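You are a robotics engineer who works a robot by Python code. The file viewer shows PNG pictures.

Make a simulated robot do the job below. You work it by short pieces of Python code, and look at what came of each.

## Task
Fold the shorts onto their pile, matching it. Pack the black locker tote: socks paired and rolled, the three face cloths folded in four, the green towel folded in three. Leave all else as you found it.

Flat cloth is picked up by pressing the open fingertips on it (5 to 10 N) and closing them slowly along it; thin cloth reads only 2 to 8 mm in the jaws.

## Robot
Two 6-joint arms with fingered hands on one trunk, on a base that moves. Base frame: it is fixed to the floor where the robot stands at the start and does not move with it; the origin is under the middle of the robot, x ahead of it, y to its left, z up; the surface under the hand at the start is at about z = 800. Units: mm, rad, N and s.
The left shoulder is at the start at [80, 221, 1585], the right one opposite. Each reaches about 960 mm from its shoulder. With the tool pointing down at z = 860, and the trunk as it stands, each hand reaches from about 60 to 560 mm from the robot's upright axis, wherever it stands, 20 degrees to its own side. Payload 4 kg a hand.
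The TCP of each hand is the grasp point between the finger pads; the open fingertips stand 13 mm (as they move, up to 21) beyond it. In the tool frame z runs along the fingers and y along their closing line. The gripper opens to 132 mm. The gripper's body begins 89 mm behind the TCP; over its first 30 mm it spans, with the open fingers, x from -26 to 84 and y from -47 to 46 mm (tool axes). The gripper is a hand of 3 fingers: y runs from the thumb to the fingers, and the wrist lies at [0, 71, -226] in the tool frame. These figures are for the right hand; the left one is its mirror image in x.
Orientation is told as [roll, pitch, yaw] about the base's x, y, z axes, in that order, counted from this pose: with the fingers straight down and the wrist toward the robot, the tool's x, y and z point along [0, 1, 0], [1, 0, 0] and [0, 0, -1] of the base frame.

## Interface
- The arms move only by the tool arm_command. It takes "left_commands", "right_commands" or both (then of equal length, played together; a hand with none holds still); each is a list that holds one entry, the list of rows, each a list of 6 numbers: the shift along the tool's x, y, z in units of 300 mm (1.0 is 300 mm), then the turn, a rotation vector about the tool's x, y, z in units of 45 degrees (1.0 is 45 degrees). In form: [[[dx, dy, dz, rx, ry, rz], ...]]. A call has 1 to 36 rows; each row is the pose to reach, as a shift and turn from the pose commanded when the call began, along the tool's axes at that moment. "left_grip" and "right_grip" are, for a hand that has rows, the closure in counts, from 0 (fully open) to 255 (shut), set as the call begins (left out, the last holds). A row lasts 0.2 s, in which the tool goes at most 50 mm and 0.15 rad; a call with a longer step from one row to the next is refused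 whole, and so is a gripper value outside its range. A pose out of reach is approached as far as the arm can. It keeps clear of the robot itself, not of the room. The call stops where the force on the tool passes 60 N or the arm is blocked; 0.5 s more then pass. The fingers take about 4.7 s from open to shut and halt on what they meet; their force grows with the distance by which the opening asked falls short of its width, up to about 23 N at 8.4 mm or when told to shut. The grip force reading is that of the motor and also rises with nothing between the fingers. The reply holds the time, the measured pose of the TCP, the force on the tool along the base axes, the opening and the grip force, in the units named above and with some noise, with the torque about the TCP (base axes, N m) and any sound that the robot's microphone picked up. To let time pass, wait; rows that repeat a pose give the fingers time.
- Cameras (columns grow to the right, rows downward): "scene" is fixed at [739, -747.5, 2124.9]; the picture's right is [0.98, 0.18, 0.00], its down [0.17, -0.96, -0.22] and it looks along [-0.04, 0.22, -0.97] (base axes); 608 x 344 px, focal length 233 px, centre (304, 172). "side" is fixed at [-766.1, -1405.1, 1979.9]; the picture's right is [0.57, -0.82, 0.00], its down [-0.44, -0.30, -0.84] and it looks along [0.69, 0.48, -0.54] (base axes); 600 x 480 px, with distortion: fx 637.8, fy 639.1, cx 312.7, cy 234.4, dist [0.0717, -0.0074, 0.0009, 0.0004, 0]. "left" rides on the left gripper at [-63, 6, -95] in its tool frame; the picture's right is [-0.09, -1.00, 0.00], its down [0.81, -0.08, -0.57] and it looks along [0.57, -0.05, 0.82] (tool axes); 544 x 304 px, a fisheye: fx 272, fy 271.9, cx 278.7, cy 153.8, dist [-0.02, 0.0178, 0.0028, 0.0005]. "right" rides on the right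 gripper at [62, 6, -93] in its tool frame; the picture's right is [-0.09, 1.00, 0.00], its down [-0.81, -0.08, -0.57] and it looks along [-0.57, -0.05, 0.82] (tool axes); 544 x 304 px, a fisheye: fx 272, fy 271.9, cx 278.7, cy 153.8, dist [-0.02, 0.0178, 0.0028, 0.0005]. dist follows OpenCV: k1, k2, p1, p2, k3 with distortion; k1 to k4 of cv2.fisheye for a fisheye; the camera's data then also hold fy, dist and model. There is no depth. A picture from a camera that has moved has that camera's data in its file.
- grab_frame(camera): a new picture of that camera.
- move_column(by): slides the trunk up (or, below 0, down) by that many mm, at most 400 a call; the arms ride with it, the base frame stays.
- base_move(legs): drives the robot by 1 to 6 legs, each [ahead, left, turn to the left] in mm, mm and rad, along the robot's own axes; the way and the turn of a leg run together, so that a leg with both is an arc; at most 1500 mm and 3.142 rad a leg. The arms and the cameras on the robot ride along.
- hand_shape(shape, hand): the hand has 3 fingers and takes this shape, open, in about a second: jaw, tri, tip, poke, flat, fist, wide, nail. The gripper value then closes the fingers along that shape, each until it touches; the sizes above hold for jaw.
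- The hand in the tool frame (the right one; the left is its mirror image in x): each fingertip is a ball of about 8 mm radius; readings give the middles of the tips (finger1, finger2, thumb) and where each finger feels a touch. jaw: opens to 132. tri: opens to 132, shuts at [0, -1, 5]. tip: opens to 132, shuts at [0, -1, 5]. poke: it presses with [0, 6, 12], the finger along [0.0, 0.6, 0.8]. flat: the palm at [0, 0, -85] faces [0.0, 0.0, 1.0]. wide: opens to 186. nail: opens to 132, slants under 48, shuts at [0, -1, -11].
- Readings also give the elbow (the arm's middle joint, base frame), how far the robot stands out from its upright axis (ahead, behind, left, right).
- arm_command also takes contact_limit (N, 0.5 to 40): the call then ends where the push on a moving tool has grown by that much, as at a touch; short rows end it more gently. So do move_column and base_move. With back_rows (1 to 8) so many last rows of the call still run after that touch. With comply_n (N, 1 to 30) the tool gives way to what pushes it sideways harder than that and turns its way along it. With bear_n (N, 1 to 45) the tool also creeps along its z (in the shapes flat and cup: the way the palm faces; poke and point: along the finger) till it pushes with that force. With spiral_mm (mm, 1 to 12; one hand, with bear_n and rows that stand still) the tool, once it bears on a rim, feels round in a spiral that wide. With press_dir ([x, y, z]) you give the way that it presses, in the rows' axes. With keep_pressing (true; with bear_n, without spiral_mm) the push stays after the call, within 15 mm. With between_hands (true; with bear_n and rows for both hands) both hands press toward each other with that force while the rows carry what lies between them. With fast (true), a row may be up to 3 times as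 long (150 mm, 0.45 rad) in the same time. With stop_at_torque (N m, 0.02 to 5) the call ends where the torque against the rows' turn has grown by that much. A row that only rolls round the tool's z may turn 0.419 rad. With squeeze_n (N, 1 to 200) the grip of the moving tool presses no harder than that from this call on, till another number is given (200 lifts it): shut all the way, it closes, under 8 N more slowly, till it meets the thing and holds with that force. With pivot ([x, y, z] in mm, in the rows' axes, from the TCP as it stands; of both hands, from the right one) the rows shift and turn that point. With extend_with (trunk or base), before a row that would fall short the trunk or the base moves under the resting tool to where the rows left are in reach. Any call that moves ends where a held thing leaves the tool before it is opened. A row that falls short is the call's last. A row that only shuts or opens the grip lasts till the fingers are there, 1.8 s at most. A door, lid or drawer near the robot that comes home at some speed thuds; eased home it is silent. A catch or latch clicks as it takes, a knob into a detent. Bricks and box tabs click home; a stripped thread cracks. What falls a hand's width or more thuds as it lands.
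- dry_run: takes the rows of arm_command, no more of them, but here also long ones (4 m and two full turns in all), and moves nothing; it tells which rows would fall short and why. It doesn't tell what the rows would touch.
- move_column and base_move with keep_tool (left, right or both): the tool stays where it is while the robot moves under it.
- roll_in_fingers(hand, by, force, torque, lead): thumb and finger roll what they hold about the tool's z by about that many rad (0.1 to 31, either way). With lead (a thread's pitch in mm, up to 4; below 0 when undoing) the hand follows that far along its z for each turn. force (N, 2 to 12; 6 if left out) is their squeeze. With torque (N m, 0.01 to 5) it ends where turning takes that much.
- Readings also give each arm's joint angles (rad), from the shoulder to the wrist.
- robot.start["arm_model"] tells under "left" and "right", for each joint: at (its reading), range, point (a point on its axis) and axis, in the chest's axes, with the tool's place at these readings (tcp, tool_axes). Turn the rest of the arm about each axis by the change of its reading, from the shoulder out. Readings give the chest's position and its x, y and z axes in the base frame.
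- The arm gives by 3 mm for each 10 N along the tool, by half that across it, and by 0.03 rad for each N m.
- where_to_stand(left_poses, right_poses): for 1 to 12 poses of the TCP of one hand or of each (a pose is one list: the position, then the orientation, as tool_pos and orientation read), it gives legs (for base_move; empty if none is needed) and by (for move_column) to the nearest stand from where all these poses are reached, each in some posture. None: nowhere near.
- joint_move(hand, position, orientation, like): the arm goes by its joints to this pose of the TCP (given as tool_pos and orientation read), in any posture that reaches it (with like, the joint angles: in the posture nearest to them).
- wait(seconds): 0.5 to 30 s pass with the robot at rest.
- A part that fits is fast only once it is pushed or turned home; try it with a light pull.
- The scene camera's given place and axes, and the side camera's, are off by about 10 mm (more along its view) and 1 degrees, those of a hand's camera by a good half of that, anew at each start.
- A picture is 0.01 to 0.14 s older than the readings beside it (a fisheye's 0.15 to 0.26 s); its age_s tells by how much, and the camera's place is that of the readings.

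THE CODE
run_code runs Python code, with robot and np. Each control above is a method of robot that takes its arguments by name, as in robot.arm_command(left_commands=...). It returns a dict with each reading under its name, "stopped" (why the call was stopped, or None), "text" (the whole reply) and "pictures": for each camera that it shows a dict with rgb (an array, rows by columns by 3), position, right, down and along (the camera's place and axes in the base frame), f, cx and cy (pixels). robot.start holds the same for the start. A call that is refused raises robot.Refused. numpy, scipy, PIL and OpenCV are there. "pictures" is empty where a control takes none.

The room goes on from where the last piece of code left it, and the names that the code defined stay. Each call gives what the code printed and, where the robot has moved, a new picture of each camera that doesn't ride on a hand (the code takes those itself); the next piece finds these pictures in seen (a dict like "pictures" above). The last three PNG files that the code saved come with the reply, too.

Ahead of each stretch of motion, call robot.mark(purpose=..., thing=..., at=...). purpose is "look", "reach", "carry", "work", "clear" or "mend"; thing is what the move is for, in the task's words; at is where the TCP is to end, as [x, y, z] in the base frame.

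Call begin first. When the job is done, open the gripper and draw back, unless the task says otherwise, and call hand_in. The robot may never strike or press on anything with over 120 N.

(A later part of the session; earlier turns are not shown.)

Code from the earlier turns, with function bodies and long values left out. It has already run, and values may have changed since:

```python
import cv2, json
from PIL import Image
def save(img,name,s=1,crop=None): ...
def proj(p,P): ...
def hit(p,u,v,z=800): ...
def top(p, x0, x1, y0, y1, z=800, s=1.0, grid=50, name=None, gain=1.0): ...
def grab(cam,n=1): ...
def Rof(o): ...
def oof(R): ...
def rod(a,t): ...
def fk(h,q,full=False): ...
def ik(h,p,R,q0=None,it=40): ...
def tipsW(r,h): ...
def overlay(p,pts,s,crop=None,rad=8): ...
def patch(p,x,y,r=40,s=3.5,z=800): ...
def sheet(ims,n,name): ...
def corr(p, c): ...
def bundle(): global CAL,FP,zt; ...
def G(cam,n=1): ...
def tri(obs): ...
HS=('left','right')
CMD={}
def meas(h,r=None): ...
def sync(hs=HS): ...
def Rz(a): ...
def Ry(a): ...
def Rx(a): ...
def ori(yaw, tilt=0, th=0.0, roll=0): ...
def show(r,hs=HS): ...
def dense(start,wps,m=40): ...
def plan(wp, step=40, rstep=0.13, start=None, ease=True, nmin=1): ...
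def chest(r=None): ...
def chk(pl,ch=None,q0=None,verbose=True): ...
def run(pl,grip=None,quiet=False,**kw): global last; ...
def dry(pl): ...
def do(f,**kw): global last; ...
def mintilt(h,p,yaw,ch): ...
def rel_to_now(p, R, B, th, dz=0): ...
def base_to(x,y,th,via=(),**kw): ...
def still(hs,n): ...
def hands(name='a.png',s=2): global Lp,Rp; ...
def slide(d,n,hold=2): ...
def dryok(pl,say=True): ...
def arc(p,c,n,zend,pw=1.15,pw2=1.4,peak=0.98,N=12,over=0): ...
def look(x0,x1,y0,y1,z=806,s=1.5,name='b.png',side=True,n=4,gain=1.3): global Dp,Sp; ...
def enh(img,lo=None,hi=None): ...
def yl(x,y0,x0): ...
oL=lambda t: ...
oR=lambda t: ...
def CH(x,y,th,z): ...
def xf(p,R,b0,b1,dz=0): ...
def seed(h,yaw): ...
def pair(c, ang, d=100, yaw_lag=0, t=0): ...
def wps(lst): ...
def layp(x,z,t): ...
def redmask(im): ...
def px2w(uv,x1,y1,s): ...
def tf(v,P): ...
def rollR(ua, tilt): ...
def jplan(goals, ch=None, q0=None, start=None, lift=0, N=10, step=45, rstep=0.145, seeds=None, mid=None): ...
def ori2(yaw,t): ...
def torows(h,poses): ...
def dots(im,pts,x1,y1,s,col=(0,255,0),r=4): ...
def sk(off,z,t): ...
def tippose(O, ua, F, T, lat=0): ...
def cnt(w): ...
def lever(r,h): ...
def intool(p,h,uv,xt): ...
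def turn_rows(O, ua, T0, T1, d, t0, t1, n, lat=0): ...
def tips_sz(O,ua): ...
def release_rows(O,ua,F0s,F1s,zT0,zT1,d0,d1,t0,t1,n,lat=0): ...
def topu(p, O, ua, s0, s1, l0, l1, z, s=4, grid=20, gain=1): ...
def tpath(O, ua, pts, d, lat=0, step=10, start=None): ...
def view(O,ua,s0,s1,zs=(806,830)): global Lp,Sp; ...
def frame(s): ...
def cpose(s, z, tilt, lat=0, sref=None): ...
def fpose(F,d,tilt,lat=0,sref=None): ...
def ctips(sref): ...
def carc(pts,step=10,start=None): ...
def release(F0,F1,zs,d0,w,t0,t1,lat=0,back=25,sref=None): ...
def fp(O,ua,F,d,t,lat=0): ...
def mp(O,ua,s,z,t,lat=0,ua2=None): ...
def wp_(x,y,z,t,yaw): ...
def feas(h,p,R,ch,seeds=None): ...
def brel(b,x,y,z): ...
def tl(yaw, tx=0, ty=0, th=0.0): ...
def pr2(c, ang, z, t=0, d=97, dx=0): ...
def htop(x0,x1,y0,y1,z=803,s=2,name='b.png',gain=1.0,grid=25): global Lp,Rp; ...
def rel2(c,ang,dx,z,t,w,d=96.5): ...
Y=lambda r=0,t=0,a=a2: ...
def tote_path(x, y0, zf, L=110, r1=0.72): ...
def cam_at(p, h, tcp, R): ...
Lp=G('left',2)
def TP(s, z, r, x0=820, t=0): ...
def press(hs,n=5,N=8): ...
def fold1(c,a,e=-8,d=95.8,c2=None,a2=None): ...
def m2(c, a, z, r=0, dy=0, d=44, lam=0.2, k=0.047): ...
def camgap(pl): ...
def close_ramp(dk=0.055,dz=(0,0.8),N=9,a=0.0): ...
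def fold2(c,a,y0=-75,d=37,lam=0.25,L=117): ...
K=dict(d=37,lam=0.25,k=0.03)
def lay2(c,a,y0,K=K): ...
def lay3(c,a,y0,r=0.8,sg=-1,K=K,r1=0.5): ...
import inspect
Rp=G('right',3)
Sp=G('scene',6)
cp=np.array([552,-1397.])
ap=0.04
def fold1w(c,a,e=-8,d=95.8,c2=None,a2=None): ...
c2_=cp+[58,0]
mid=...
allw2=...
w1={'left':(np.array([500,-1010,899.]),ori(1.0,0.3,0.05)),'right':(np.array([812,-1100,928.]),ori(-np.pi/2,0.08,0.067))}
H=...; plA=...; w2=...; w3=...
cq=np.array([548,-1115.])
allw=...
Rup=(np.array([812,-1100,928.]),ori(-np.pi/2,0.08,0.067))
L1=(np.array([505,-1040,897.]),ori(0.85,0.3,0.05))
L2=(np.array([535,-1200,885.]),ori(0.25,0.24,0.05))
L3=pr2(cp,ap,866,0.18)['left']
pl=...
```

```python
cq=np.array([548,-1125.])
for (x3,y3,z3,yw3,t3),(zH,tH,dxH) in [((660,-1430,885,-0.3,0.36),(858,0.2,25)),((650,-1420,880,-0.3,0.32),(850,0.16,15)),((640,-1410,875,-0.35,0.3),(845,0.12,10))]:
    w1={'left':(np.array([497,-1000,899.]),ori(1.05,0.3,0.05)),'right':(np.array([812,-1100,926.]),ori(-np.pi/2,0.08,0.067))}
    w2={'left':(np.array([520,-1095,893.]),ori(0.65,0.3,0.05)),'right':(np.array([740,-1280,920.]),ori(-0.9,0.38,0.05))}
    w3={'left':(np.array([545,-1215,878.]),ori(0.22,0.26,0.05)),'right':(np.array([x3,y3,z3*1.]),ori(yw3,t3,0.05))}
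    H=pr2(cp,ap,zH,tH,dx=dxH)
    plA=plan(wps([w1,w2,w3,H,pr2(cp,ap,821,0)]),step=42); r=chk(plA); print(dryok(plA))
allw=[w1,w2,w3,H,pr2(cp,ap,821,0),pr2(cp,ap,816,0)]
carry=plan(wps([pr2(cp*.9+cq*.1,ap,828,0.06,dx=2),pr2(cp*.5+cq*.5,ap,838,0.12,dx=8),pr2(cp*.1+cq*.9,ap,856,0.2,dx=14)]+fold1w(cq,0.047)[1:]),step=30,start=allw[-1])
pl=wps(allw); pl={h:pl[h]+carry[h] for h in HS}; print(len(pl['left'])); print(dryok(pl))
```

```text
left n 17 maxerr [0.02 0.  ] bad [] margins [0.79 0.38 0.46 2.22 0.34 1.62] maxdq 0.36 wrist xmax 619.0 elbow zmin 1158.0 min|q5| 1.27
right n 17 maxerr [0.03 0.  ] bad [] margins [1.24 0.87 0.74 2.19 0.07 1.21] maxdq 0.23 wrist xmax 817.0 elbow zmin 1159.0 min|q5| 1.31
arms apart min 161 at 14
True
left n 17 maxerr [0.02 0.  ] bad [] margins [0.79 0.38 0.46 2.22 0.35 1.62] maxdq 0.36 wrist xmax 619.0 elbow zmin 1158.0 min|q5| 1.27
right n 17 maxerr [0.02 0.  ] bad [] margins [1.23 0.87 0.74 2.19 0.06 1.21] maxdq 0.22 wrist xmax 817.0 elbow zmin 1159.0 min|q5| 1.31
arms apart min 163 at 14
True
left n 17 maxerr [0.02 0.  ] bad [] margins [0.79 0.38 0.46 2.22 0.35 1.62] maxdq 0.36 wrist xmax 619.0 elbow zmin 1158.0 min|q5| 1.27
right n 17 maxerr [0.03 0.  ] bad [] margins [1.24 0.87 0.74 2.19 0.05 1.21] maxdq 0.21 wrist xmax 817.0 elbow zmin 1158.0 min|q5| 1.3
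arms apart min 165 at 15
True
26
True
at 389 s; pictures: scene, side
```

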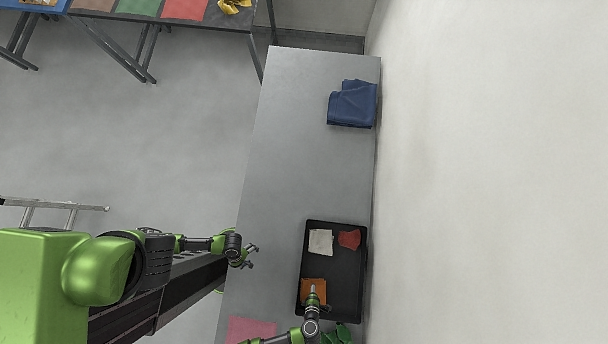

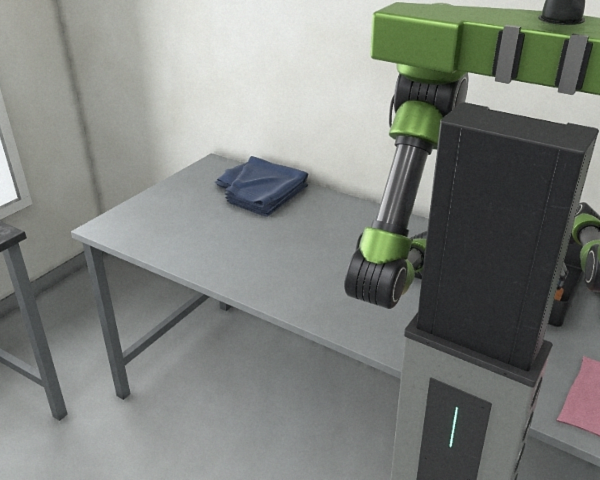

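```python
w3={'left':(np.array([545,-1215,880.]),ori(0.22,0.26,0.05)),'right':(np.array([660,-1430,885.]),ori(-0.3,0.36,0.05))}
H=pr2(cp,ap,860,0.2,dx=20)
plA=plan(wps([w1,w2,w3,H]),step=42); chk(plA)
robot.mark(purpose='reach',thing='pink face cloth',at=[552,-1397,816])
if dryok(plA):
    run(plA,grip={'left':cnt(50),'right':cnt(50)})
    hands('a.png',2); htop(390,720,-1560,-1240,z=804,s=2.2)
```

```text
left n 16 maxerr [0.02 0.  ] bad [] margins [0.78 0.38 0.46 2.22 0.33 1.62] maxdq 0.36 wrist xmax 593.0 elbow zmin 1158.0 min|q5| 1.27
right n 16 maxerr [0.02 0.  ] bad [] margins [1.23 0.86 0.74 2.19 0.07 1.2 ] maxdq 0.22 wrist xmax 817.0 elbow zmin 1158.0 min|q5| 1.3
arms apart min 159 at 15
t 393.4 stopped None base [298.3, -1129.7, 0.048] chest z 1534.8
  left [566.8, -1298.5, 858.9] [0.0, -0.195, 0.04] F [-0.7, 0.2, -1.1] w 50.0 gf 0.0 tips [[-11.8, 33.2, 5.1], [12.2, 32.7, 5.5], [-0.1, -34.8, 4.2]]
  right [574.6, -1493.6, 859.7] [-0.004, -0.199, 0.038] F [0.7, -0.3, -0.2] w 51.4 gf 0.1 tips [[12.3, 33.1, 4.3], [-12.4, 32.9, 4.6], [0.6, -33.7, 4.5]]
   left joints allow a turn about the tool's z of [1.047, -1.745]
   right joints allow a turn about the tool's z of [0.524, -0.698]
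at 393 s; pictures: scene, side, a.png, b.png
```

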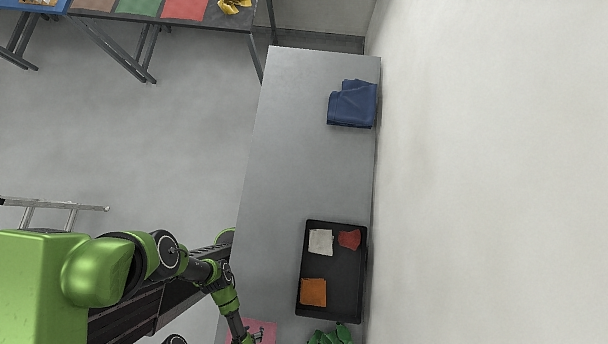

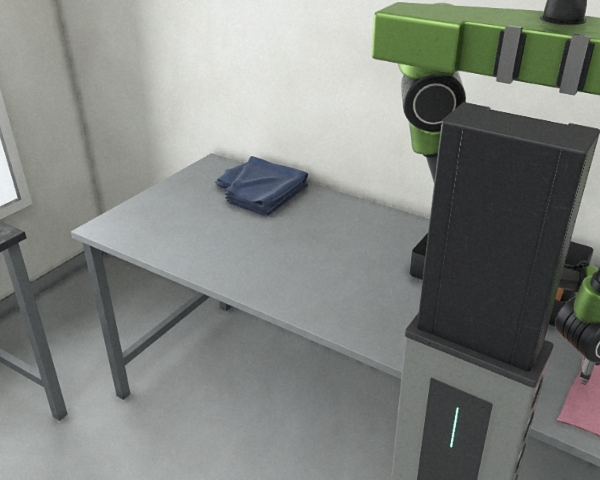

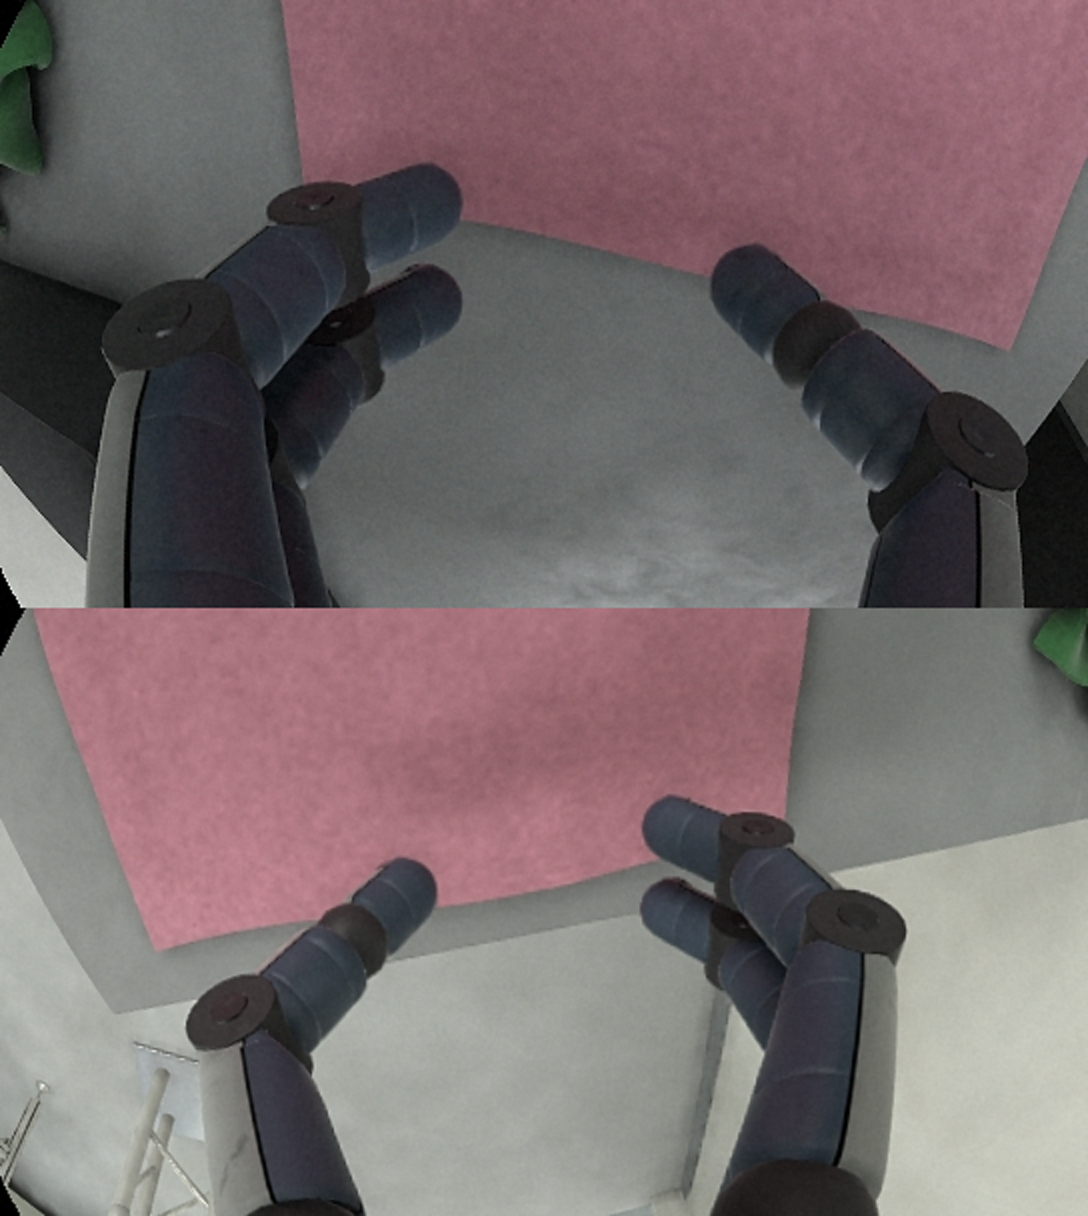

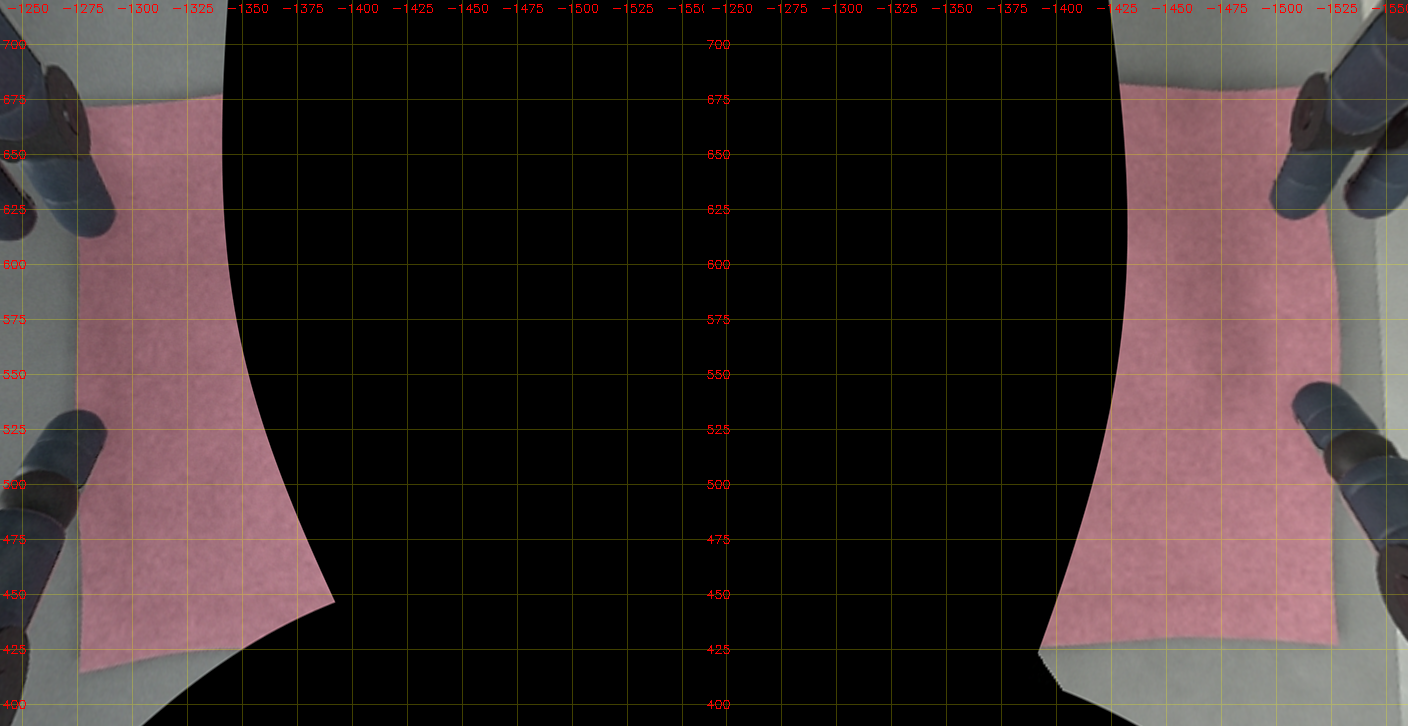

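```python
cp=np.array([555,-1401.]); ap=0.039
pl=plan(wps([pr2(cp,ap,838,0.08,dx=6),pr2(cp,ap,821,-0.006)]),step=16); chk(pl)
if dryok(pl):
    run(pl); press(HS)
    run(still(HS,5),grip={h:255 for h in HS},bear_n=9)
    hands('a.png',2)
```

```text
left n 4 maxerr [0.01 0.  ] bad [] margins [0.79 1.4  0.84 2.27 0.34 1.95] maxdq 0.11 wrist xmax 623.0 elbow zmin 1181.0 min|q5| 1.63
right n 4 maxerr [0. 0.] bad [] margins [1.23 0.87 0.82 2.47 0.07 2.35] maxdq 0.08 wrist xmax 631.0 elbow zmin 1160.0 min|q5| 1.89
arms apart min 160 at 0
t 394.7 stopped None base [298.3, -1129.7, 0.048] chest z 1534.8
  left [549.5, -1302.7, 820.3] [0.002, 0.005, 0.038] F [-0.6, 0.2, 0.2] w 50.0 gf 0.0 tips [[-11.8, 33.2, 5.1], [12.2, 32.7, 5.5], [-0.1, -34.8, 4.2]]
  right [557.5, -1497.3, 821.0] [-0.003, 0.007, 0.038] F [1.0, -0.2, 0.3] w 51.4 gf 0.0 tips [[12.3, 33.1, 4.3], [-12.4, 32.9, 4.6], [0.6, -33.7, 4.5]]
   left joints allow a turn about the tool's z of [1.222, -1.92]
   right joints allow a turn about the tool's z of [0.349, -1.222]
left at [550.0, -1303.8, 816.7] dF [0.  2.5 9.2] lever tool x,y -5 15
right at [557.6, -1497.6, 816.6] dF [-0.2  0.3  7.3] lever tool x,y -7 15
t 400.4 stopped None base [298.2, -1129.7, 0.048] chest z 1534.9
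  left [550.6, -1304.5, 816.1] [-0.003, 0.005, 0.038] F [-0.2, -1.0, 8.3] w 2.2 gf 22.9 tips [[-12.0, 3.7, 4.7], [11.7, 5.2, 5.5], [-0.7, -11.9, 3.8]]
  right [558.2, -1498.0, 815.9] [-0.007, 0.003, 0.037] F [1.2, 1.2, 8.8] w 4.1 gf 23.0 tips [[11.0, 9.5, 3.8], [-12.1, 8.5, 5.4], [0.4, -10.1, 3.8]]
   left_mean force [0.14, -0.63, 7.65]
   right_mean force [1.27, 1.09, 7.68]
   left joints allow a turn about the tool's z of [1.222, -1.92]
   right joints allow a turn about the tool's z of [0.524, -1.396]
at 401 s; pictures: scene, side, a.png
```

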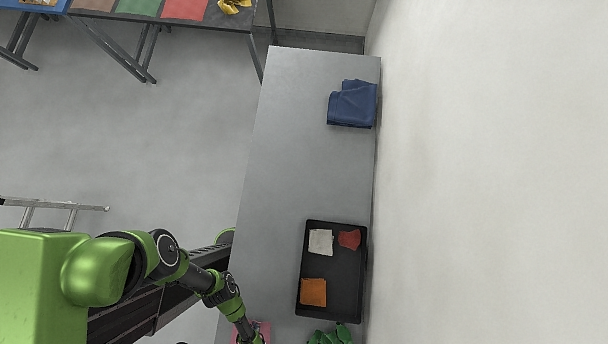

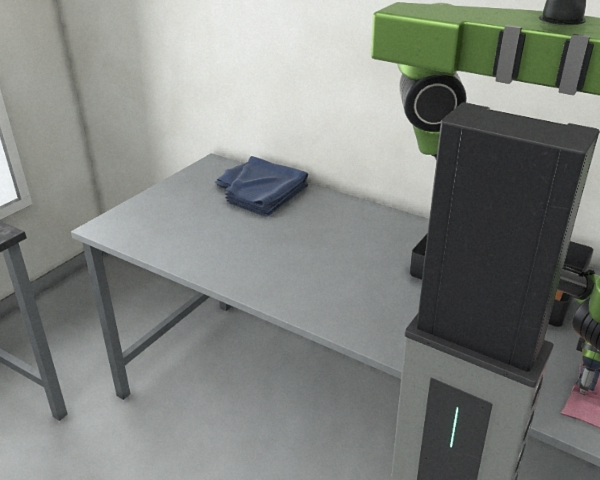

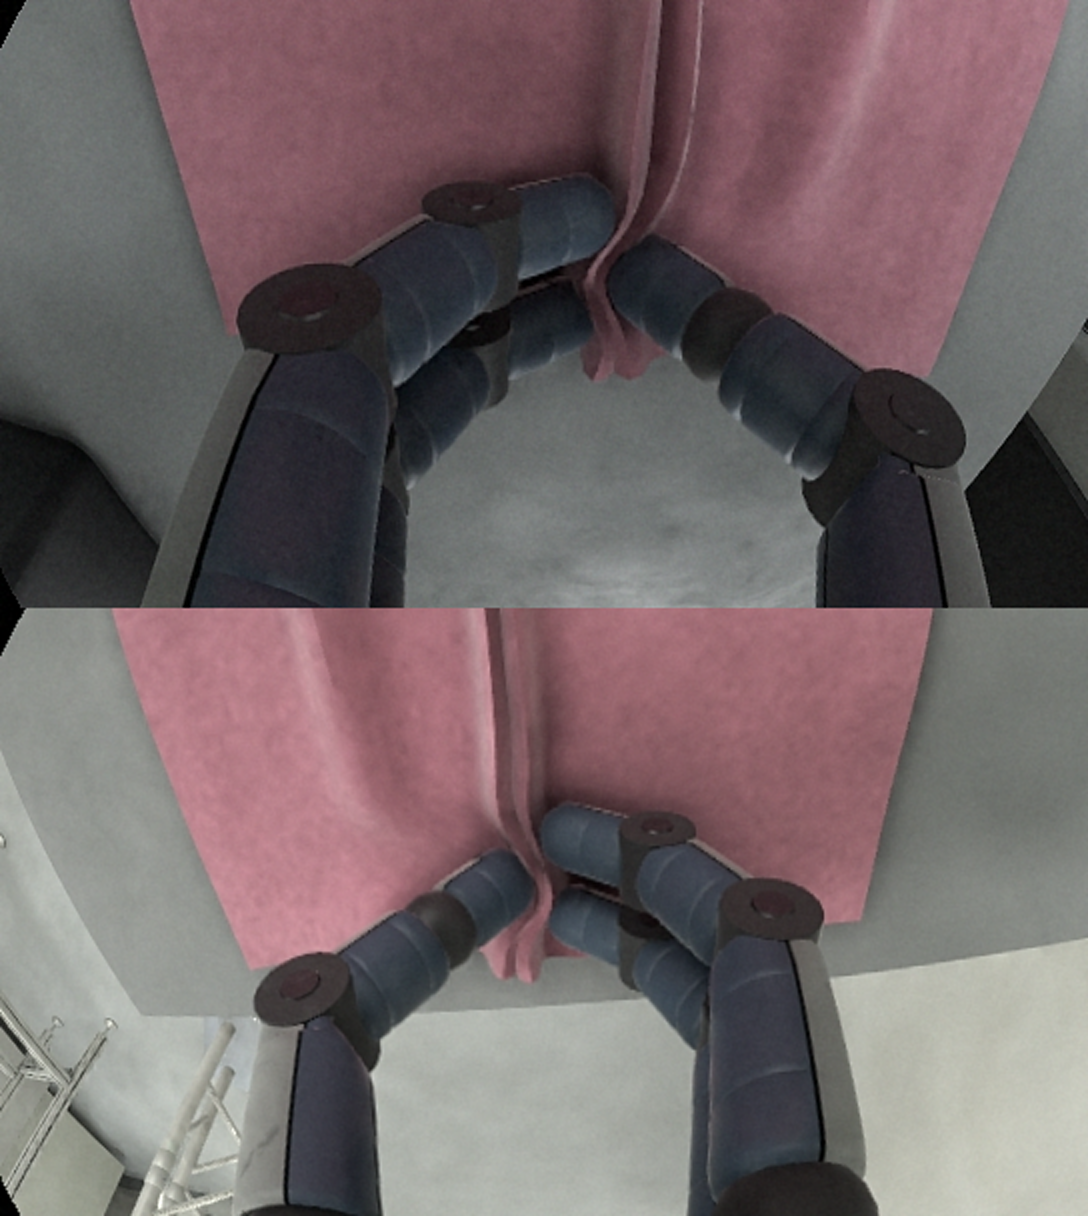

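```python
cq=np.array([550,-1115.]); aq=0.047; d_=95.8
robot.mark(purpose='work',thing='pink face cloth',at=[542,-1115,821])
F=fold1w(cq,aq)
up=[pr2(cp*.93+cq*.07,ap,828,0.06,dx=1,d=d_),pr2(cp*.55+cq*.45,0.042,838,0.12,dx=6,d=d_),pr2(cp*.1+cq*.9,aq,854,0.2,dx=12,d=d_),F[1],F[2]]
pl=plan(wps(up),step=27); chk(pl)
if dryok(pl):
    run(pl); hands('a.png',2); look(380,760,-1320,-920,z=803,s=1.8)
```

```text
left n 16 maxerr [0.03 0.  ] bad [] margins [0.83 0.78 0.61 2.3  0.15 2.02] maxdq 0.16 wrist xmax 614.0 elbow zmin 1158.0 min|q5| 1.64
right n 16 maxerr [0.01 0.  ] bad [] margins [1.29 0.76 0.61 2.5  0.06 2.41] maxdq 0.13 wrist xmax 622.0 elbow zmin 1161.0 min|q5| 1.81
arms apart min 166 at 0
t 404.3 stopped None base [298.3, -1129.7, 0.048] chest z 1534.8
  left [654.5, -1011.6, 924.5] [-0.002, -0.518, 0.049] F [-1.1, -1.5, -2.2] w 1.0 gf 23.1 tips [[-11.7, 6.1, 4.7], [11.7, 5.2, 5.5], [0.0, -10.6, 3.0]]
  right [663.8, -1204.2, 924.5] [-0.002, -0.518, 0.042] F [0.6, 1.0, -1.7] w 4.1 gf 23.1 tips [[12.7, 9.1, 5.0], [-12.4, 9.7, 4.2], [0.0, -9.0, 2.8]]
   left joints allow a turn about the tool's z of [3.491, -2.269]
   right joints allow a turn about the tool's z of [2.094, -3.665]
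at 406 s; pictures: scene, side, a.png, b.png
```

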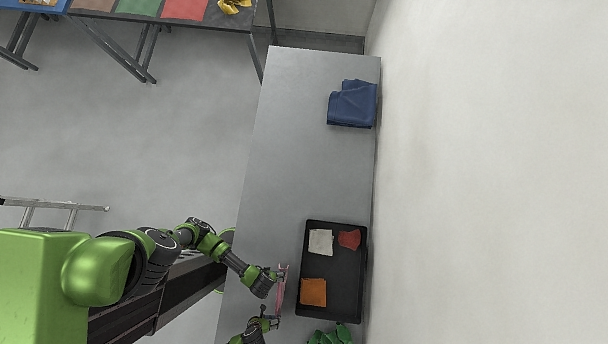

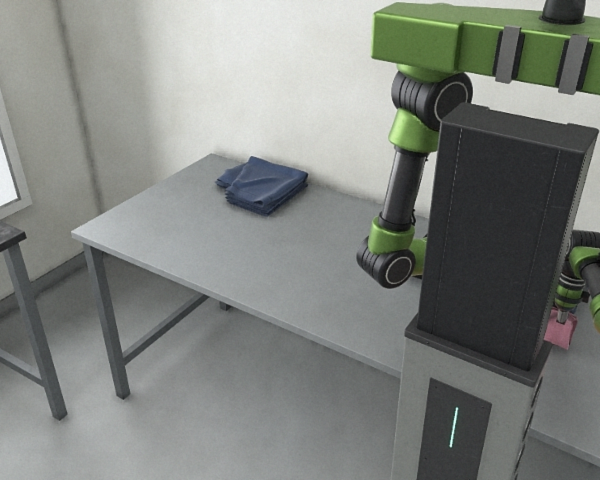

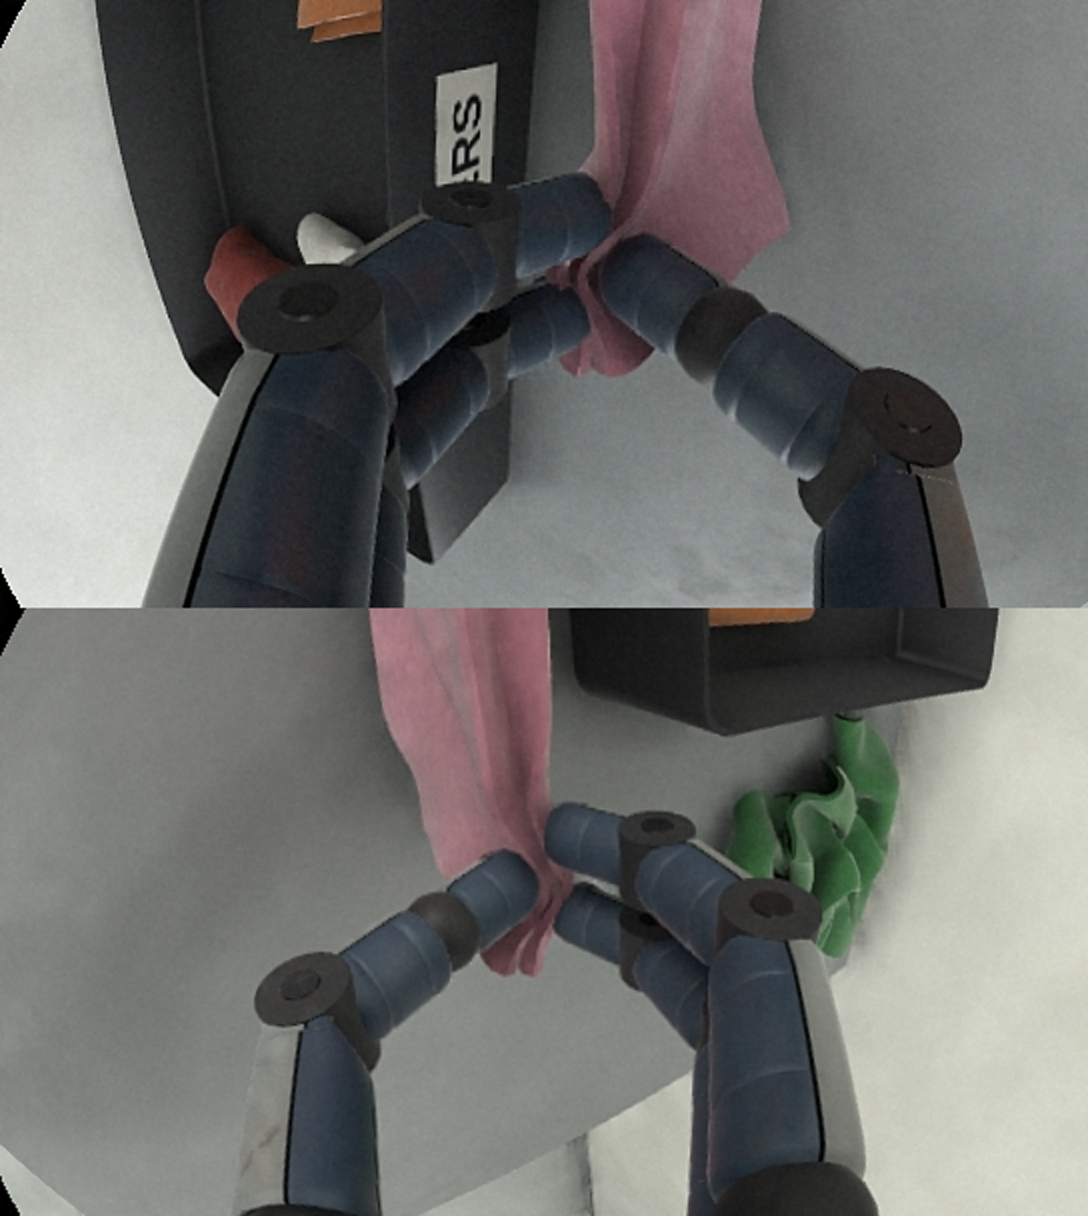

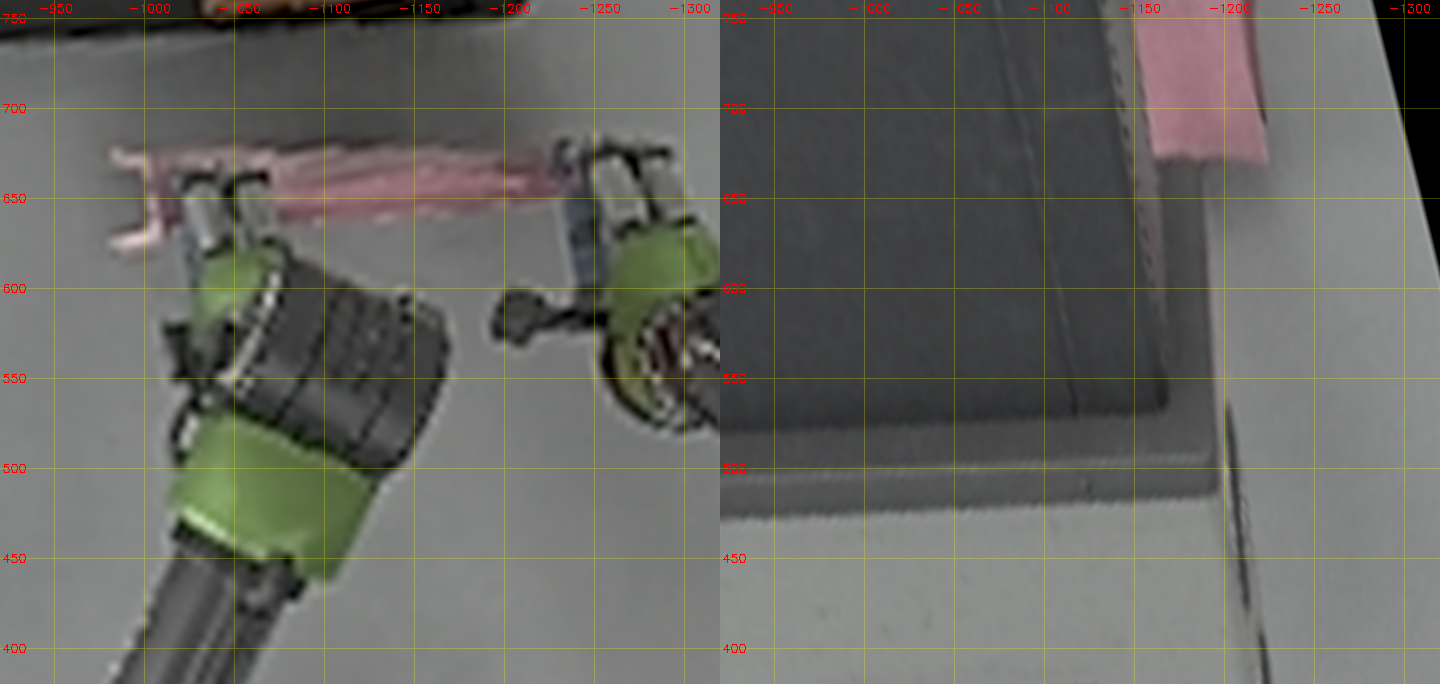

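```python
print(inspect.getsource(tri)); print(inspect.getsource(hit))
uvS=proj(Sp,np.array([624,-981,803.])); print(uvS)
print(tri([(Lp,(395,114)),(Sp,tuple(uvS))]) if True else 0)
for z in (803,810,820,830): print(z, hit(Lp,(395,114),z).round(), hit(Rp,(221,134),z).round())
```

```text
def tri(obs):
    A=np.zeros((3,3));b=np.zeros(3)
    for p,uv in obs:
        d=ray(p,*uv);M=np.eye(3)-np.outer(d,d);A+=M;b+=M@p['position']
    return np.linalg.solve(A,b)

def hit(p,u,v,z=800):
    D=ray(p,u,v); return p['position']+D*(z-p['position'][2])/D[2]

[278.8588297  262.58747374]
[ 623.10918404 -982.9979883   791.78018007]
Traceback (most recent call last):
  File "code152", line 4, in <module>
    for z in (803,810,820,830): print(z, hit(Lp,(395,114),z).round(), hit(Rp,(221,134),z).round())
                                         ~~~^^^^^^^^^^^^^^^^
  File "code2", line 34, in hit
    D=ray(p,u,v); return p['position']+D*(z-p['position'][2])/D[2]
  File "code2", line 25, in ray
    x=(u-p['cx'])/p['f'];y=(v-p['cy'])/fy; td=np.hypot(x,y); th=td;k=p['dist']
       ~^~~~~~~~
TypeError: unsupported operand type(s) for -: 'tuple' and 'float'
at 406 s; pictures: none, as the robot has not moved
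```

```python
up=[pr2(cq,aq,941,0.68,d=d_,dx=126),pr2(cq,aq,938,0.8,d=d_,dx=130)]
dn=[pr2(cq,aq,926,0.8,d=d_,dx=116),pr2(cq,aq,899,0.8,d=d_,dx=62),pr2(cq,aq,864,0.76,d=d_,dx=22),pr2(cq,aq,828,0.72,d=d_,dx=-5),pr2(cq,aq,821,0.72,d=d_,dx=-12)]
p1=plan(wps(up),step=24,rstep=0.11); p2=plan(wps(dn),step=18,start=up[-1])
pl={h:p1[h]+p2[h] for h in HS}; chk(pl)
if dryok(pl):
    run(pl); hands('a.png',2); look(480,760,-1290,-940,z=806,s=2.2,side=False)
```

```text
left n 16 maxerr [0. 0.] bad [] margins [0.82 0.6  0.56 2.79 0.23 1.95] maxdq 0.12 wrist xmax 600.0 elbow zmin 1166.0 min|q5| 1.19
right n 16 maxerr [0. 0.] bad [] margins [0.81 0.6  0.57 2.79 0.23 1.93] maxdq 0.12 wrist xmax 609.0 elbow zmin 1166.0 min|q5| 1.2
arms apart min 192 at 15
t 411.0 stopped None base [298.3, -1129.7, 0.048] chest z 1534.8
  left [531.9, -1017.4, 820.3] [-0.005, -0.723, 0.051] F [0.0, -2.5, -0.3] w 0.8 gf 22.5 tips [[-11.9, 5.3, 5.5], [12.3, 5.9, 5.3], [-0.1, -10.3, 3.5]]
  right [542.7, -1211.0, 820.2] [0.0, -0.719, 0.044] F [-0.3, 0.3, -1.7] w 4.1 gf 23.0 tips [[11.9, 10.2, 4.8], [-11.7, 10.3, 5.7], [-0.1, -8.0, 2.0]]
   left joints allow a turn about the tool's z of [2.967, -1.222]
   right joints allow a turn about the tool's z of [1.222, -3.316]
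at 411 s; pictures: scene, side, a.png, b.png
```

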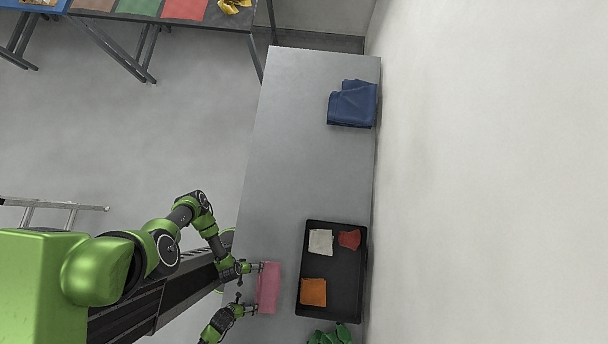

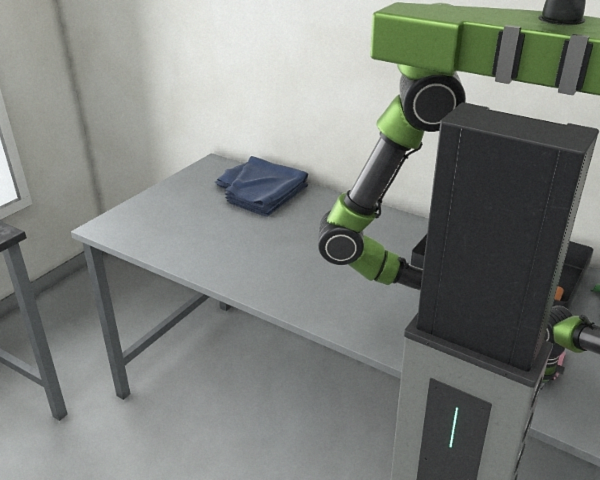

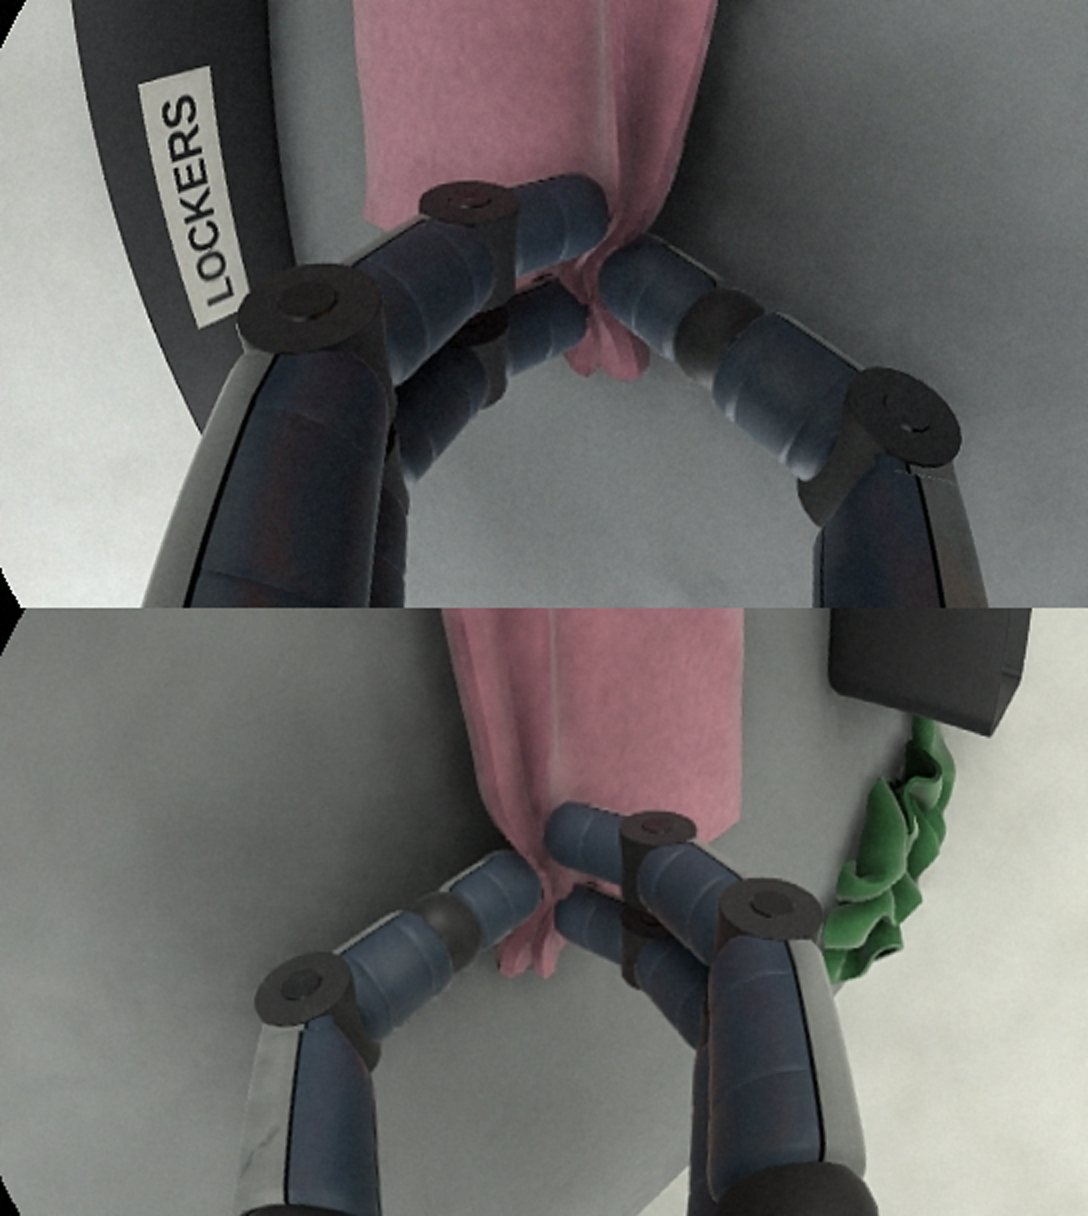

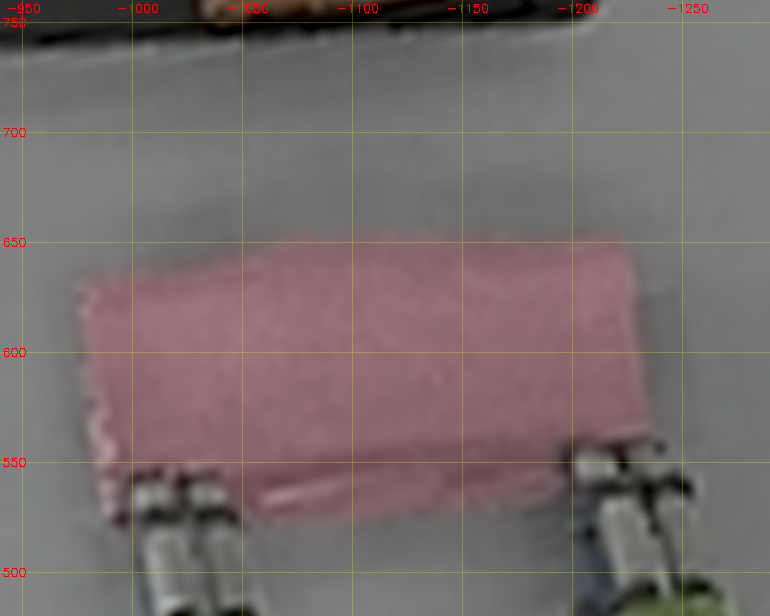

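```python
robot.mark(purpose='clear',thing='pink face cloth',at=[543,-1115,883])
rel2(cq,aq,-12,821,0.72,34,d=95.8)
hands('a.png',2); htop(480,720,-1280,-950,z=807,s=2.2); look(480,760,-1290,-940,z=806,s=2.2,side=False,name='c.png')
```

```text
left n 12 maxerr [0.02 0.  ] bad [] margins [0.83 0.6  0.59 2.68 0.32 1.97] maxdq 0.11 wrist xmax 511.0 elbow zmin 1188.0 min|q5| 1.2
right n 12 maxerr [0.02 0.  ] bad [] margins [0.82 0.6  0.59 2.68 0.32 1.95] maxdq 0.11 wrist xmax 520.0 elbow zmin 1187.0 min|q5| 1.2
arms apart min 191 at 7
t 414.6 stopped None base [298.3, -1129.7, 0.048] chest z 1534.8
  left [537.9, -1016.1, 881.7] [-0.002, -0.421, 0.045] F [-1.1, -0.4, -2.1] w 36.1 gf 0.1 tips [[-12.5, 25.8, 5.1], [11.4, 24.6, 4.3], [-0.7, -27.3, 3.1]]
  right [547.9, -1213.1, 881.5] [-0.003, -0.421, 0.049] F [0.1, -0.2, -1.4] w 36.5 gf 0.1 tips [[12.1, 26.1, 5.6], [-11.8, 26.2, 5.3], [0.7, -26.9, 4.3]]
   left joints allow a turn about the tool's z of [4.014, -1.745]
   right joints allow a turn about the tool's z of [1.745, -4.014]
at 415 s; pictures: scene, side, a.png, b.png, c.png
```

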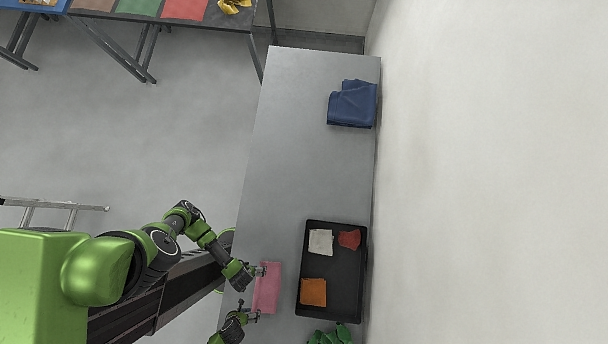

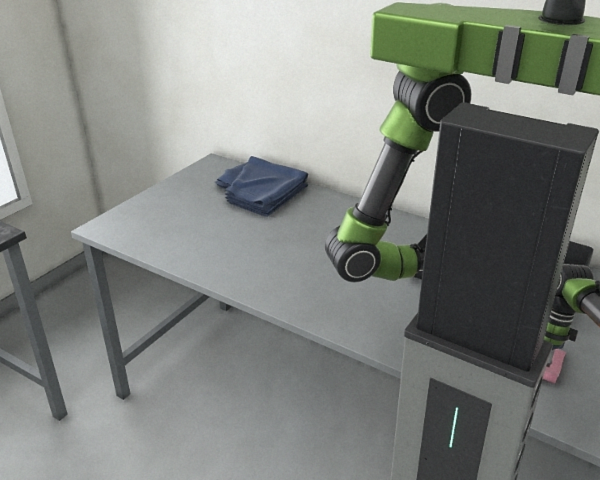

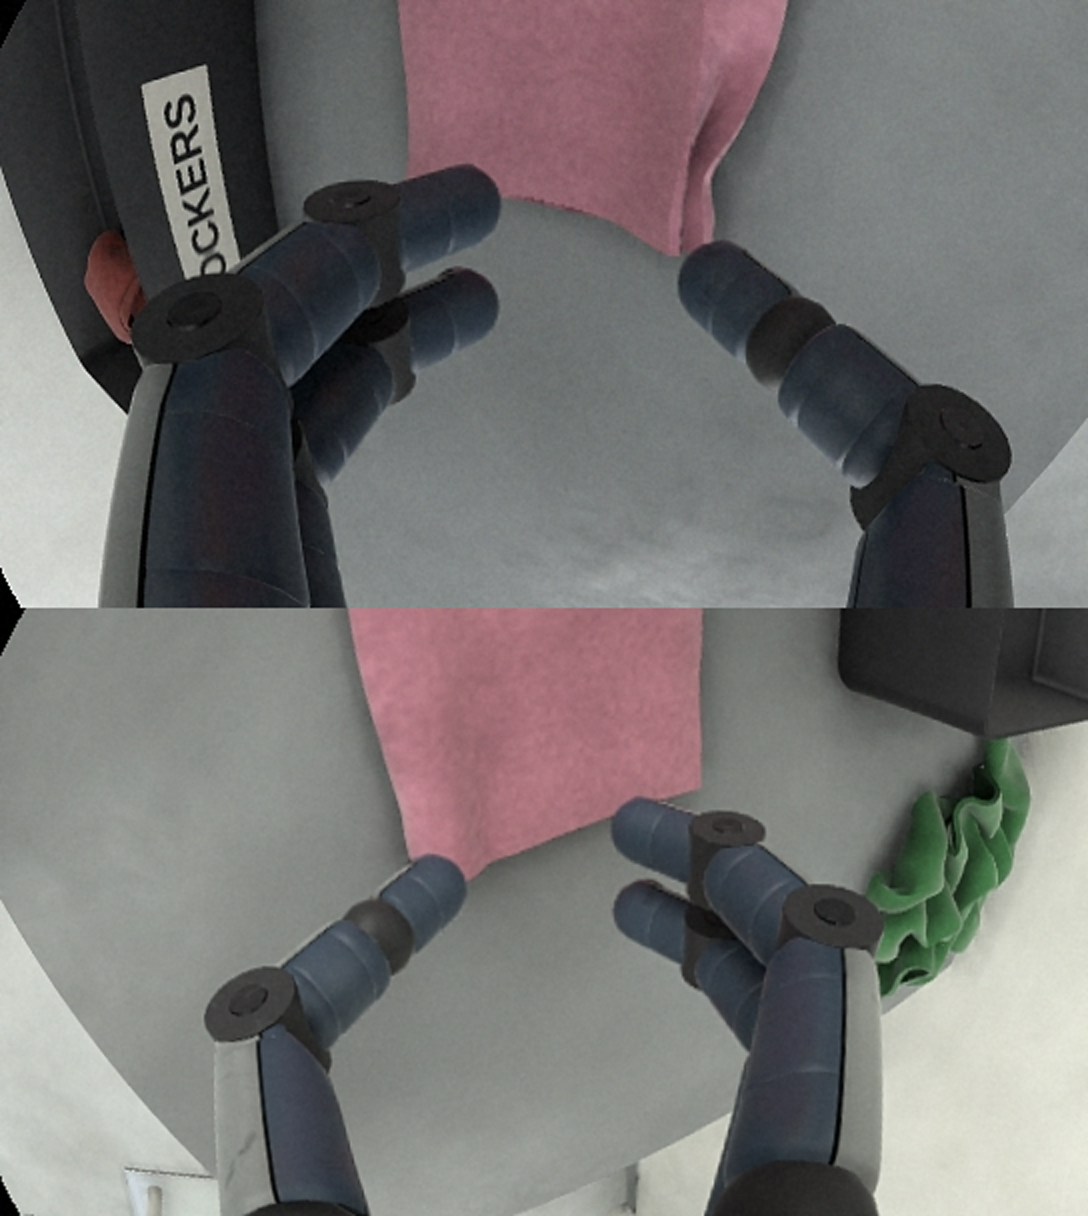

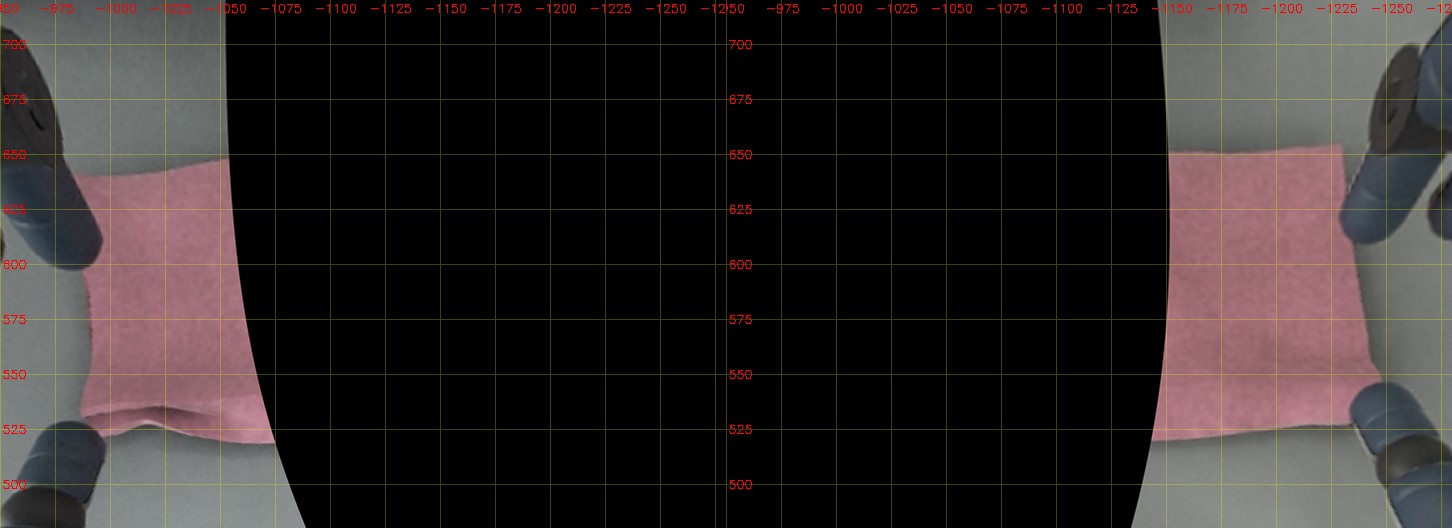

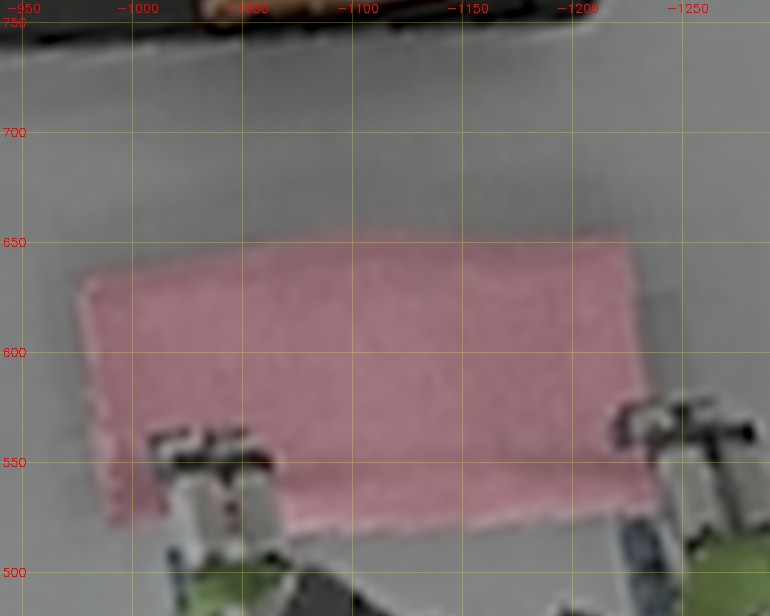

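```python
import time
Lp=G('left',4); Rp=G('right',4); Dp=G('side',6)
a=cv2.resize(Lp['rgb'][0:170,170:430],None,fx=4,fy=4,interpolation=cv2.INTER_CUBIC)
b=cv2.resize(Rp['rgb'][0:170,140:400],None,fx=4,fy=4,interpolation=cv2.INTER_CUBIC)
Image.fromarray(np.vstack([a,b])).save('a.png')
save(Dp['rgb'][320:410,510:600],'b.png',8)
print(K)
```

```text
{'d': 37, 'lam': 0.25, 'k': 0.03}
at 415 s; pictures: a.png, b.png
```

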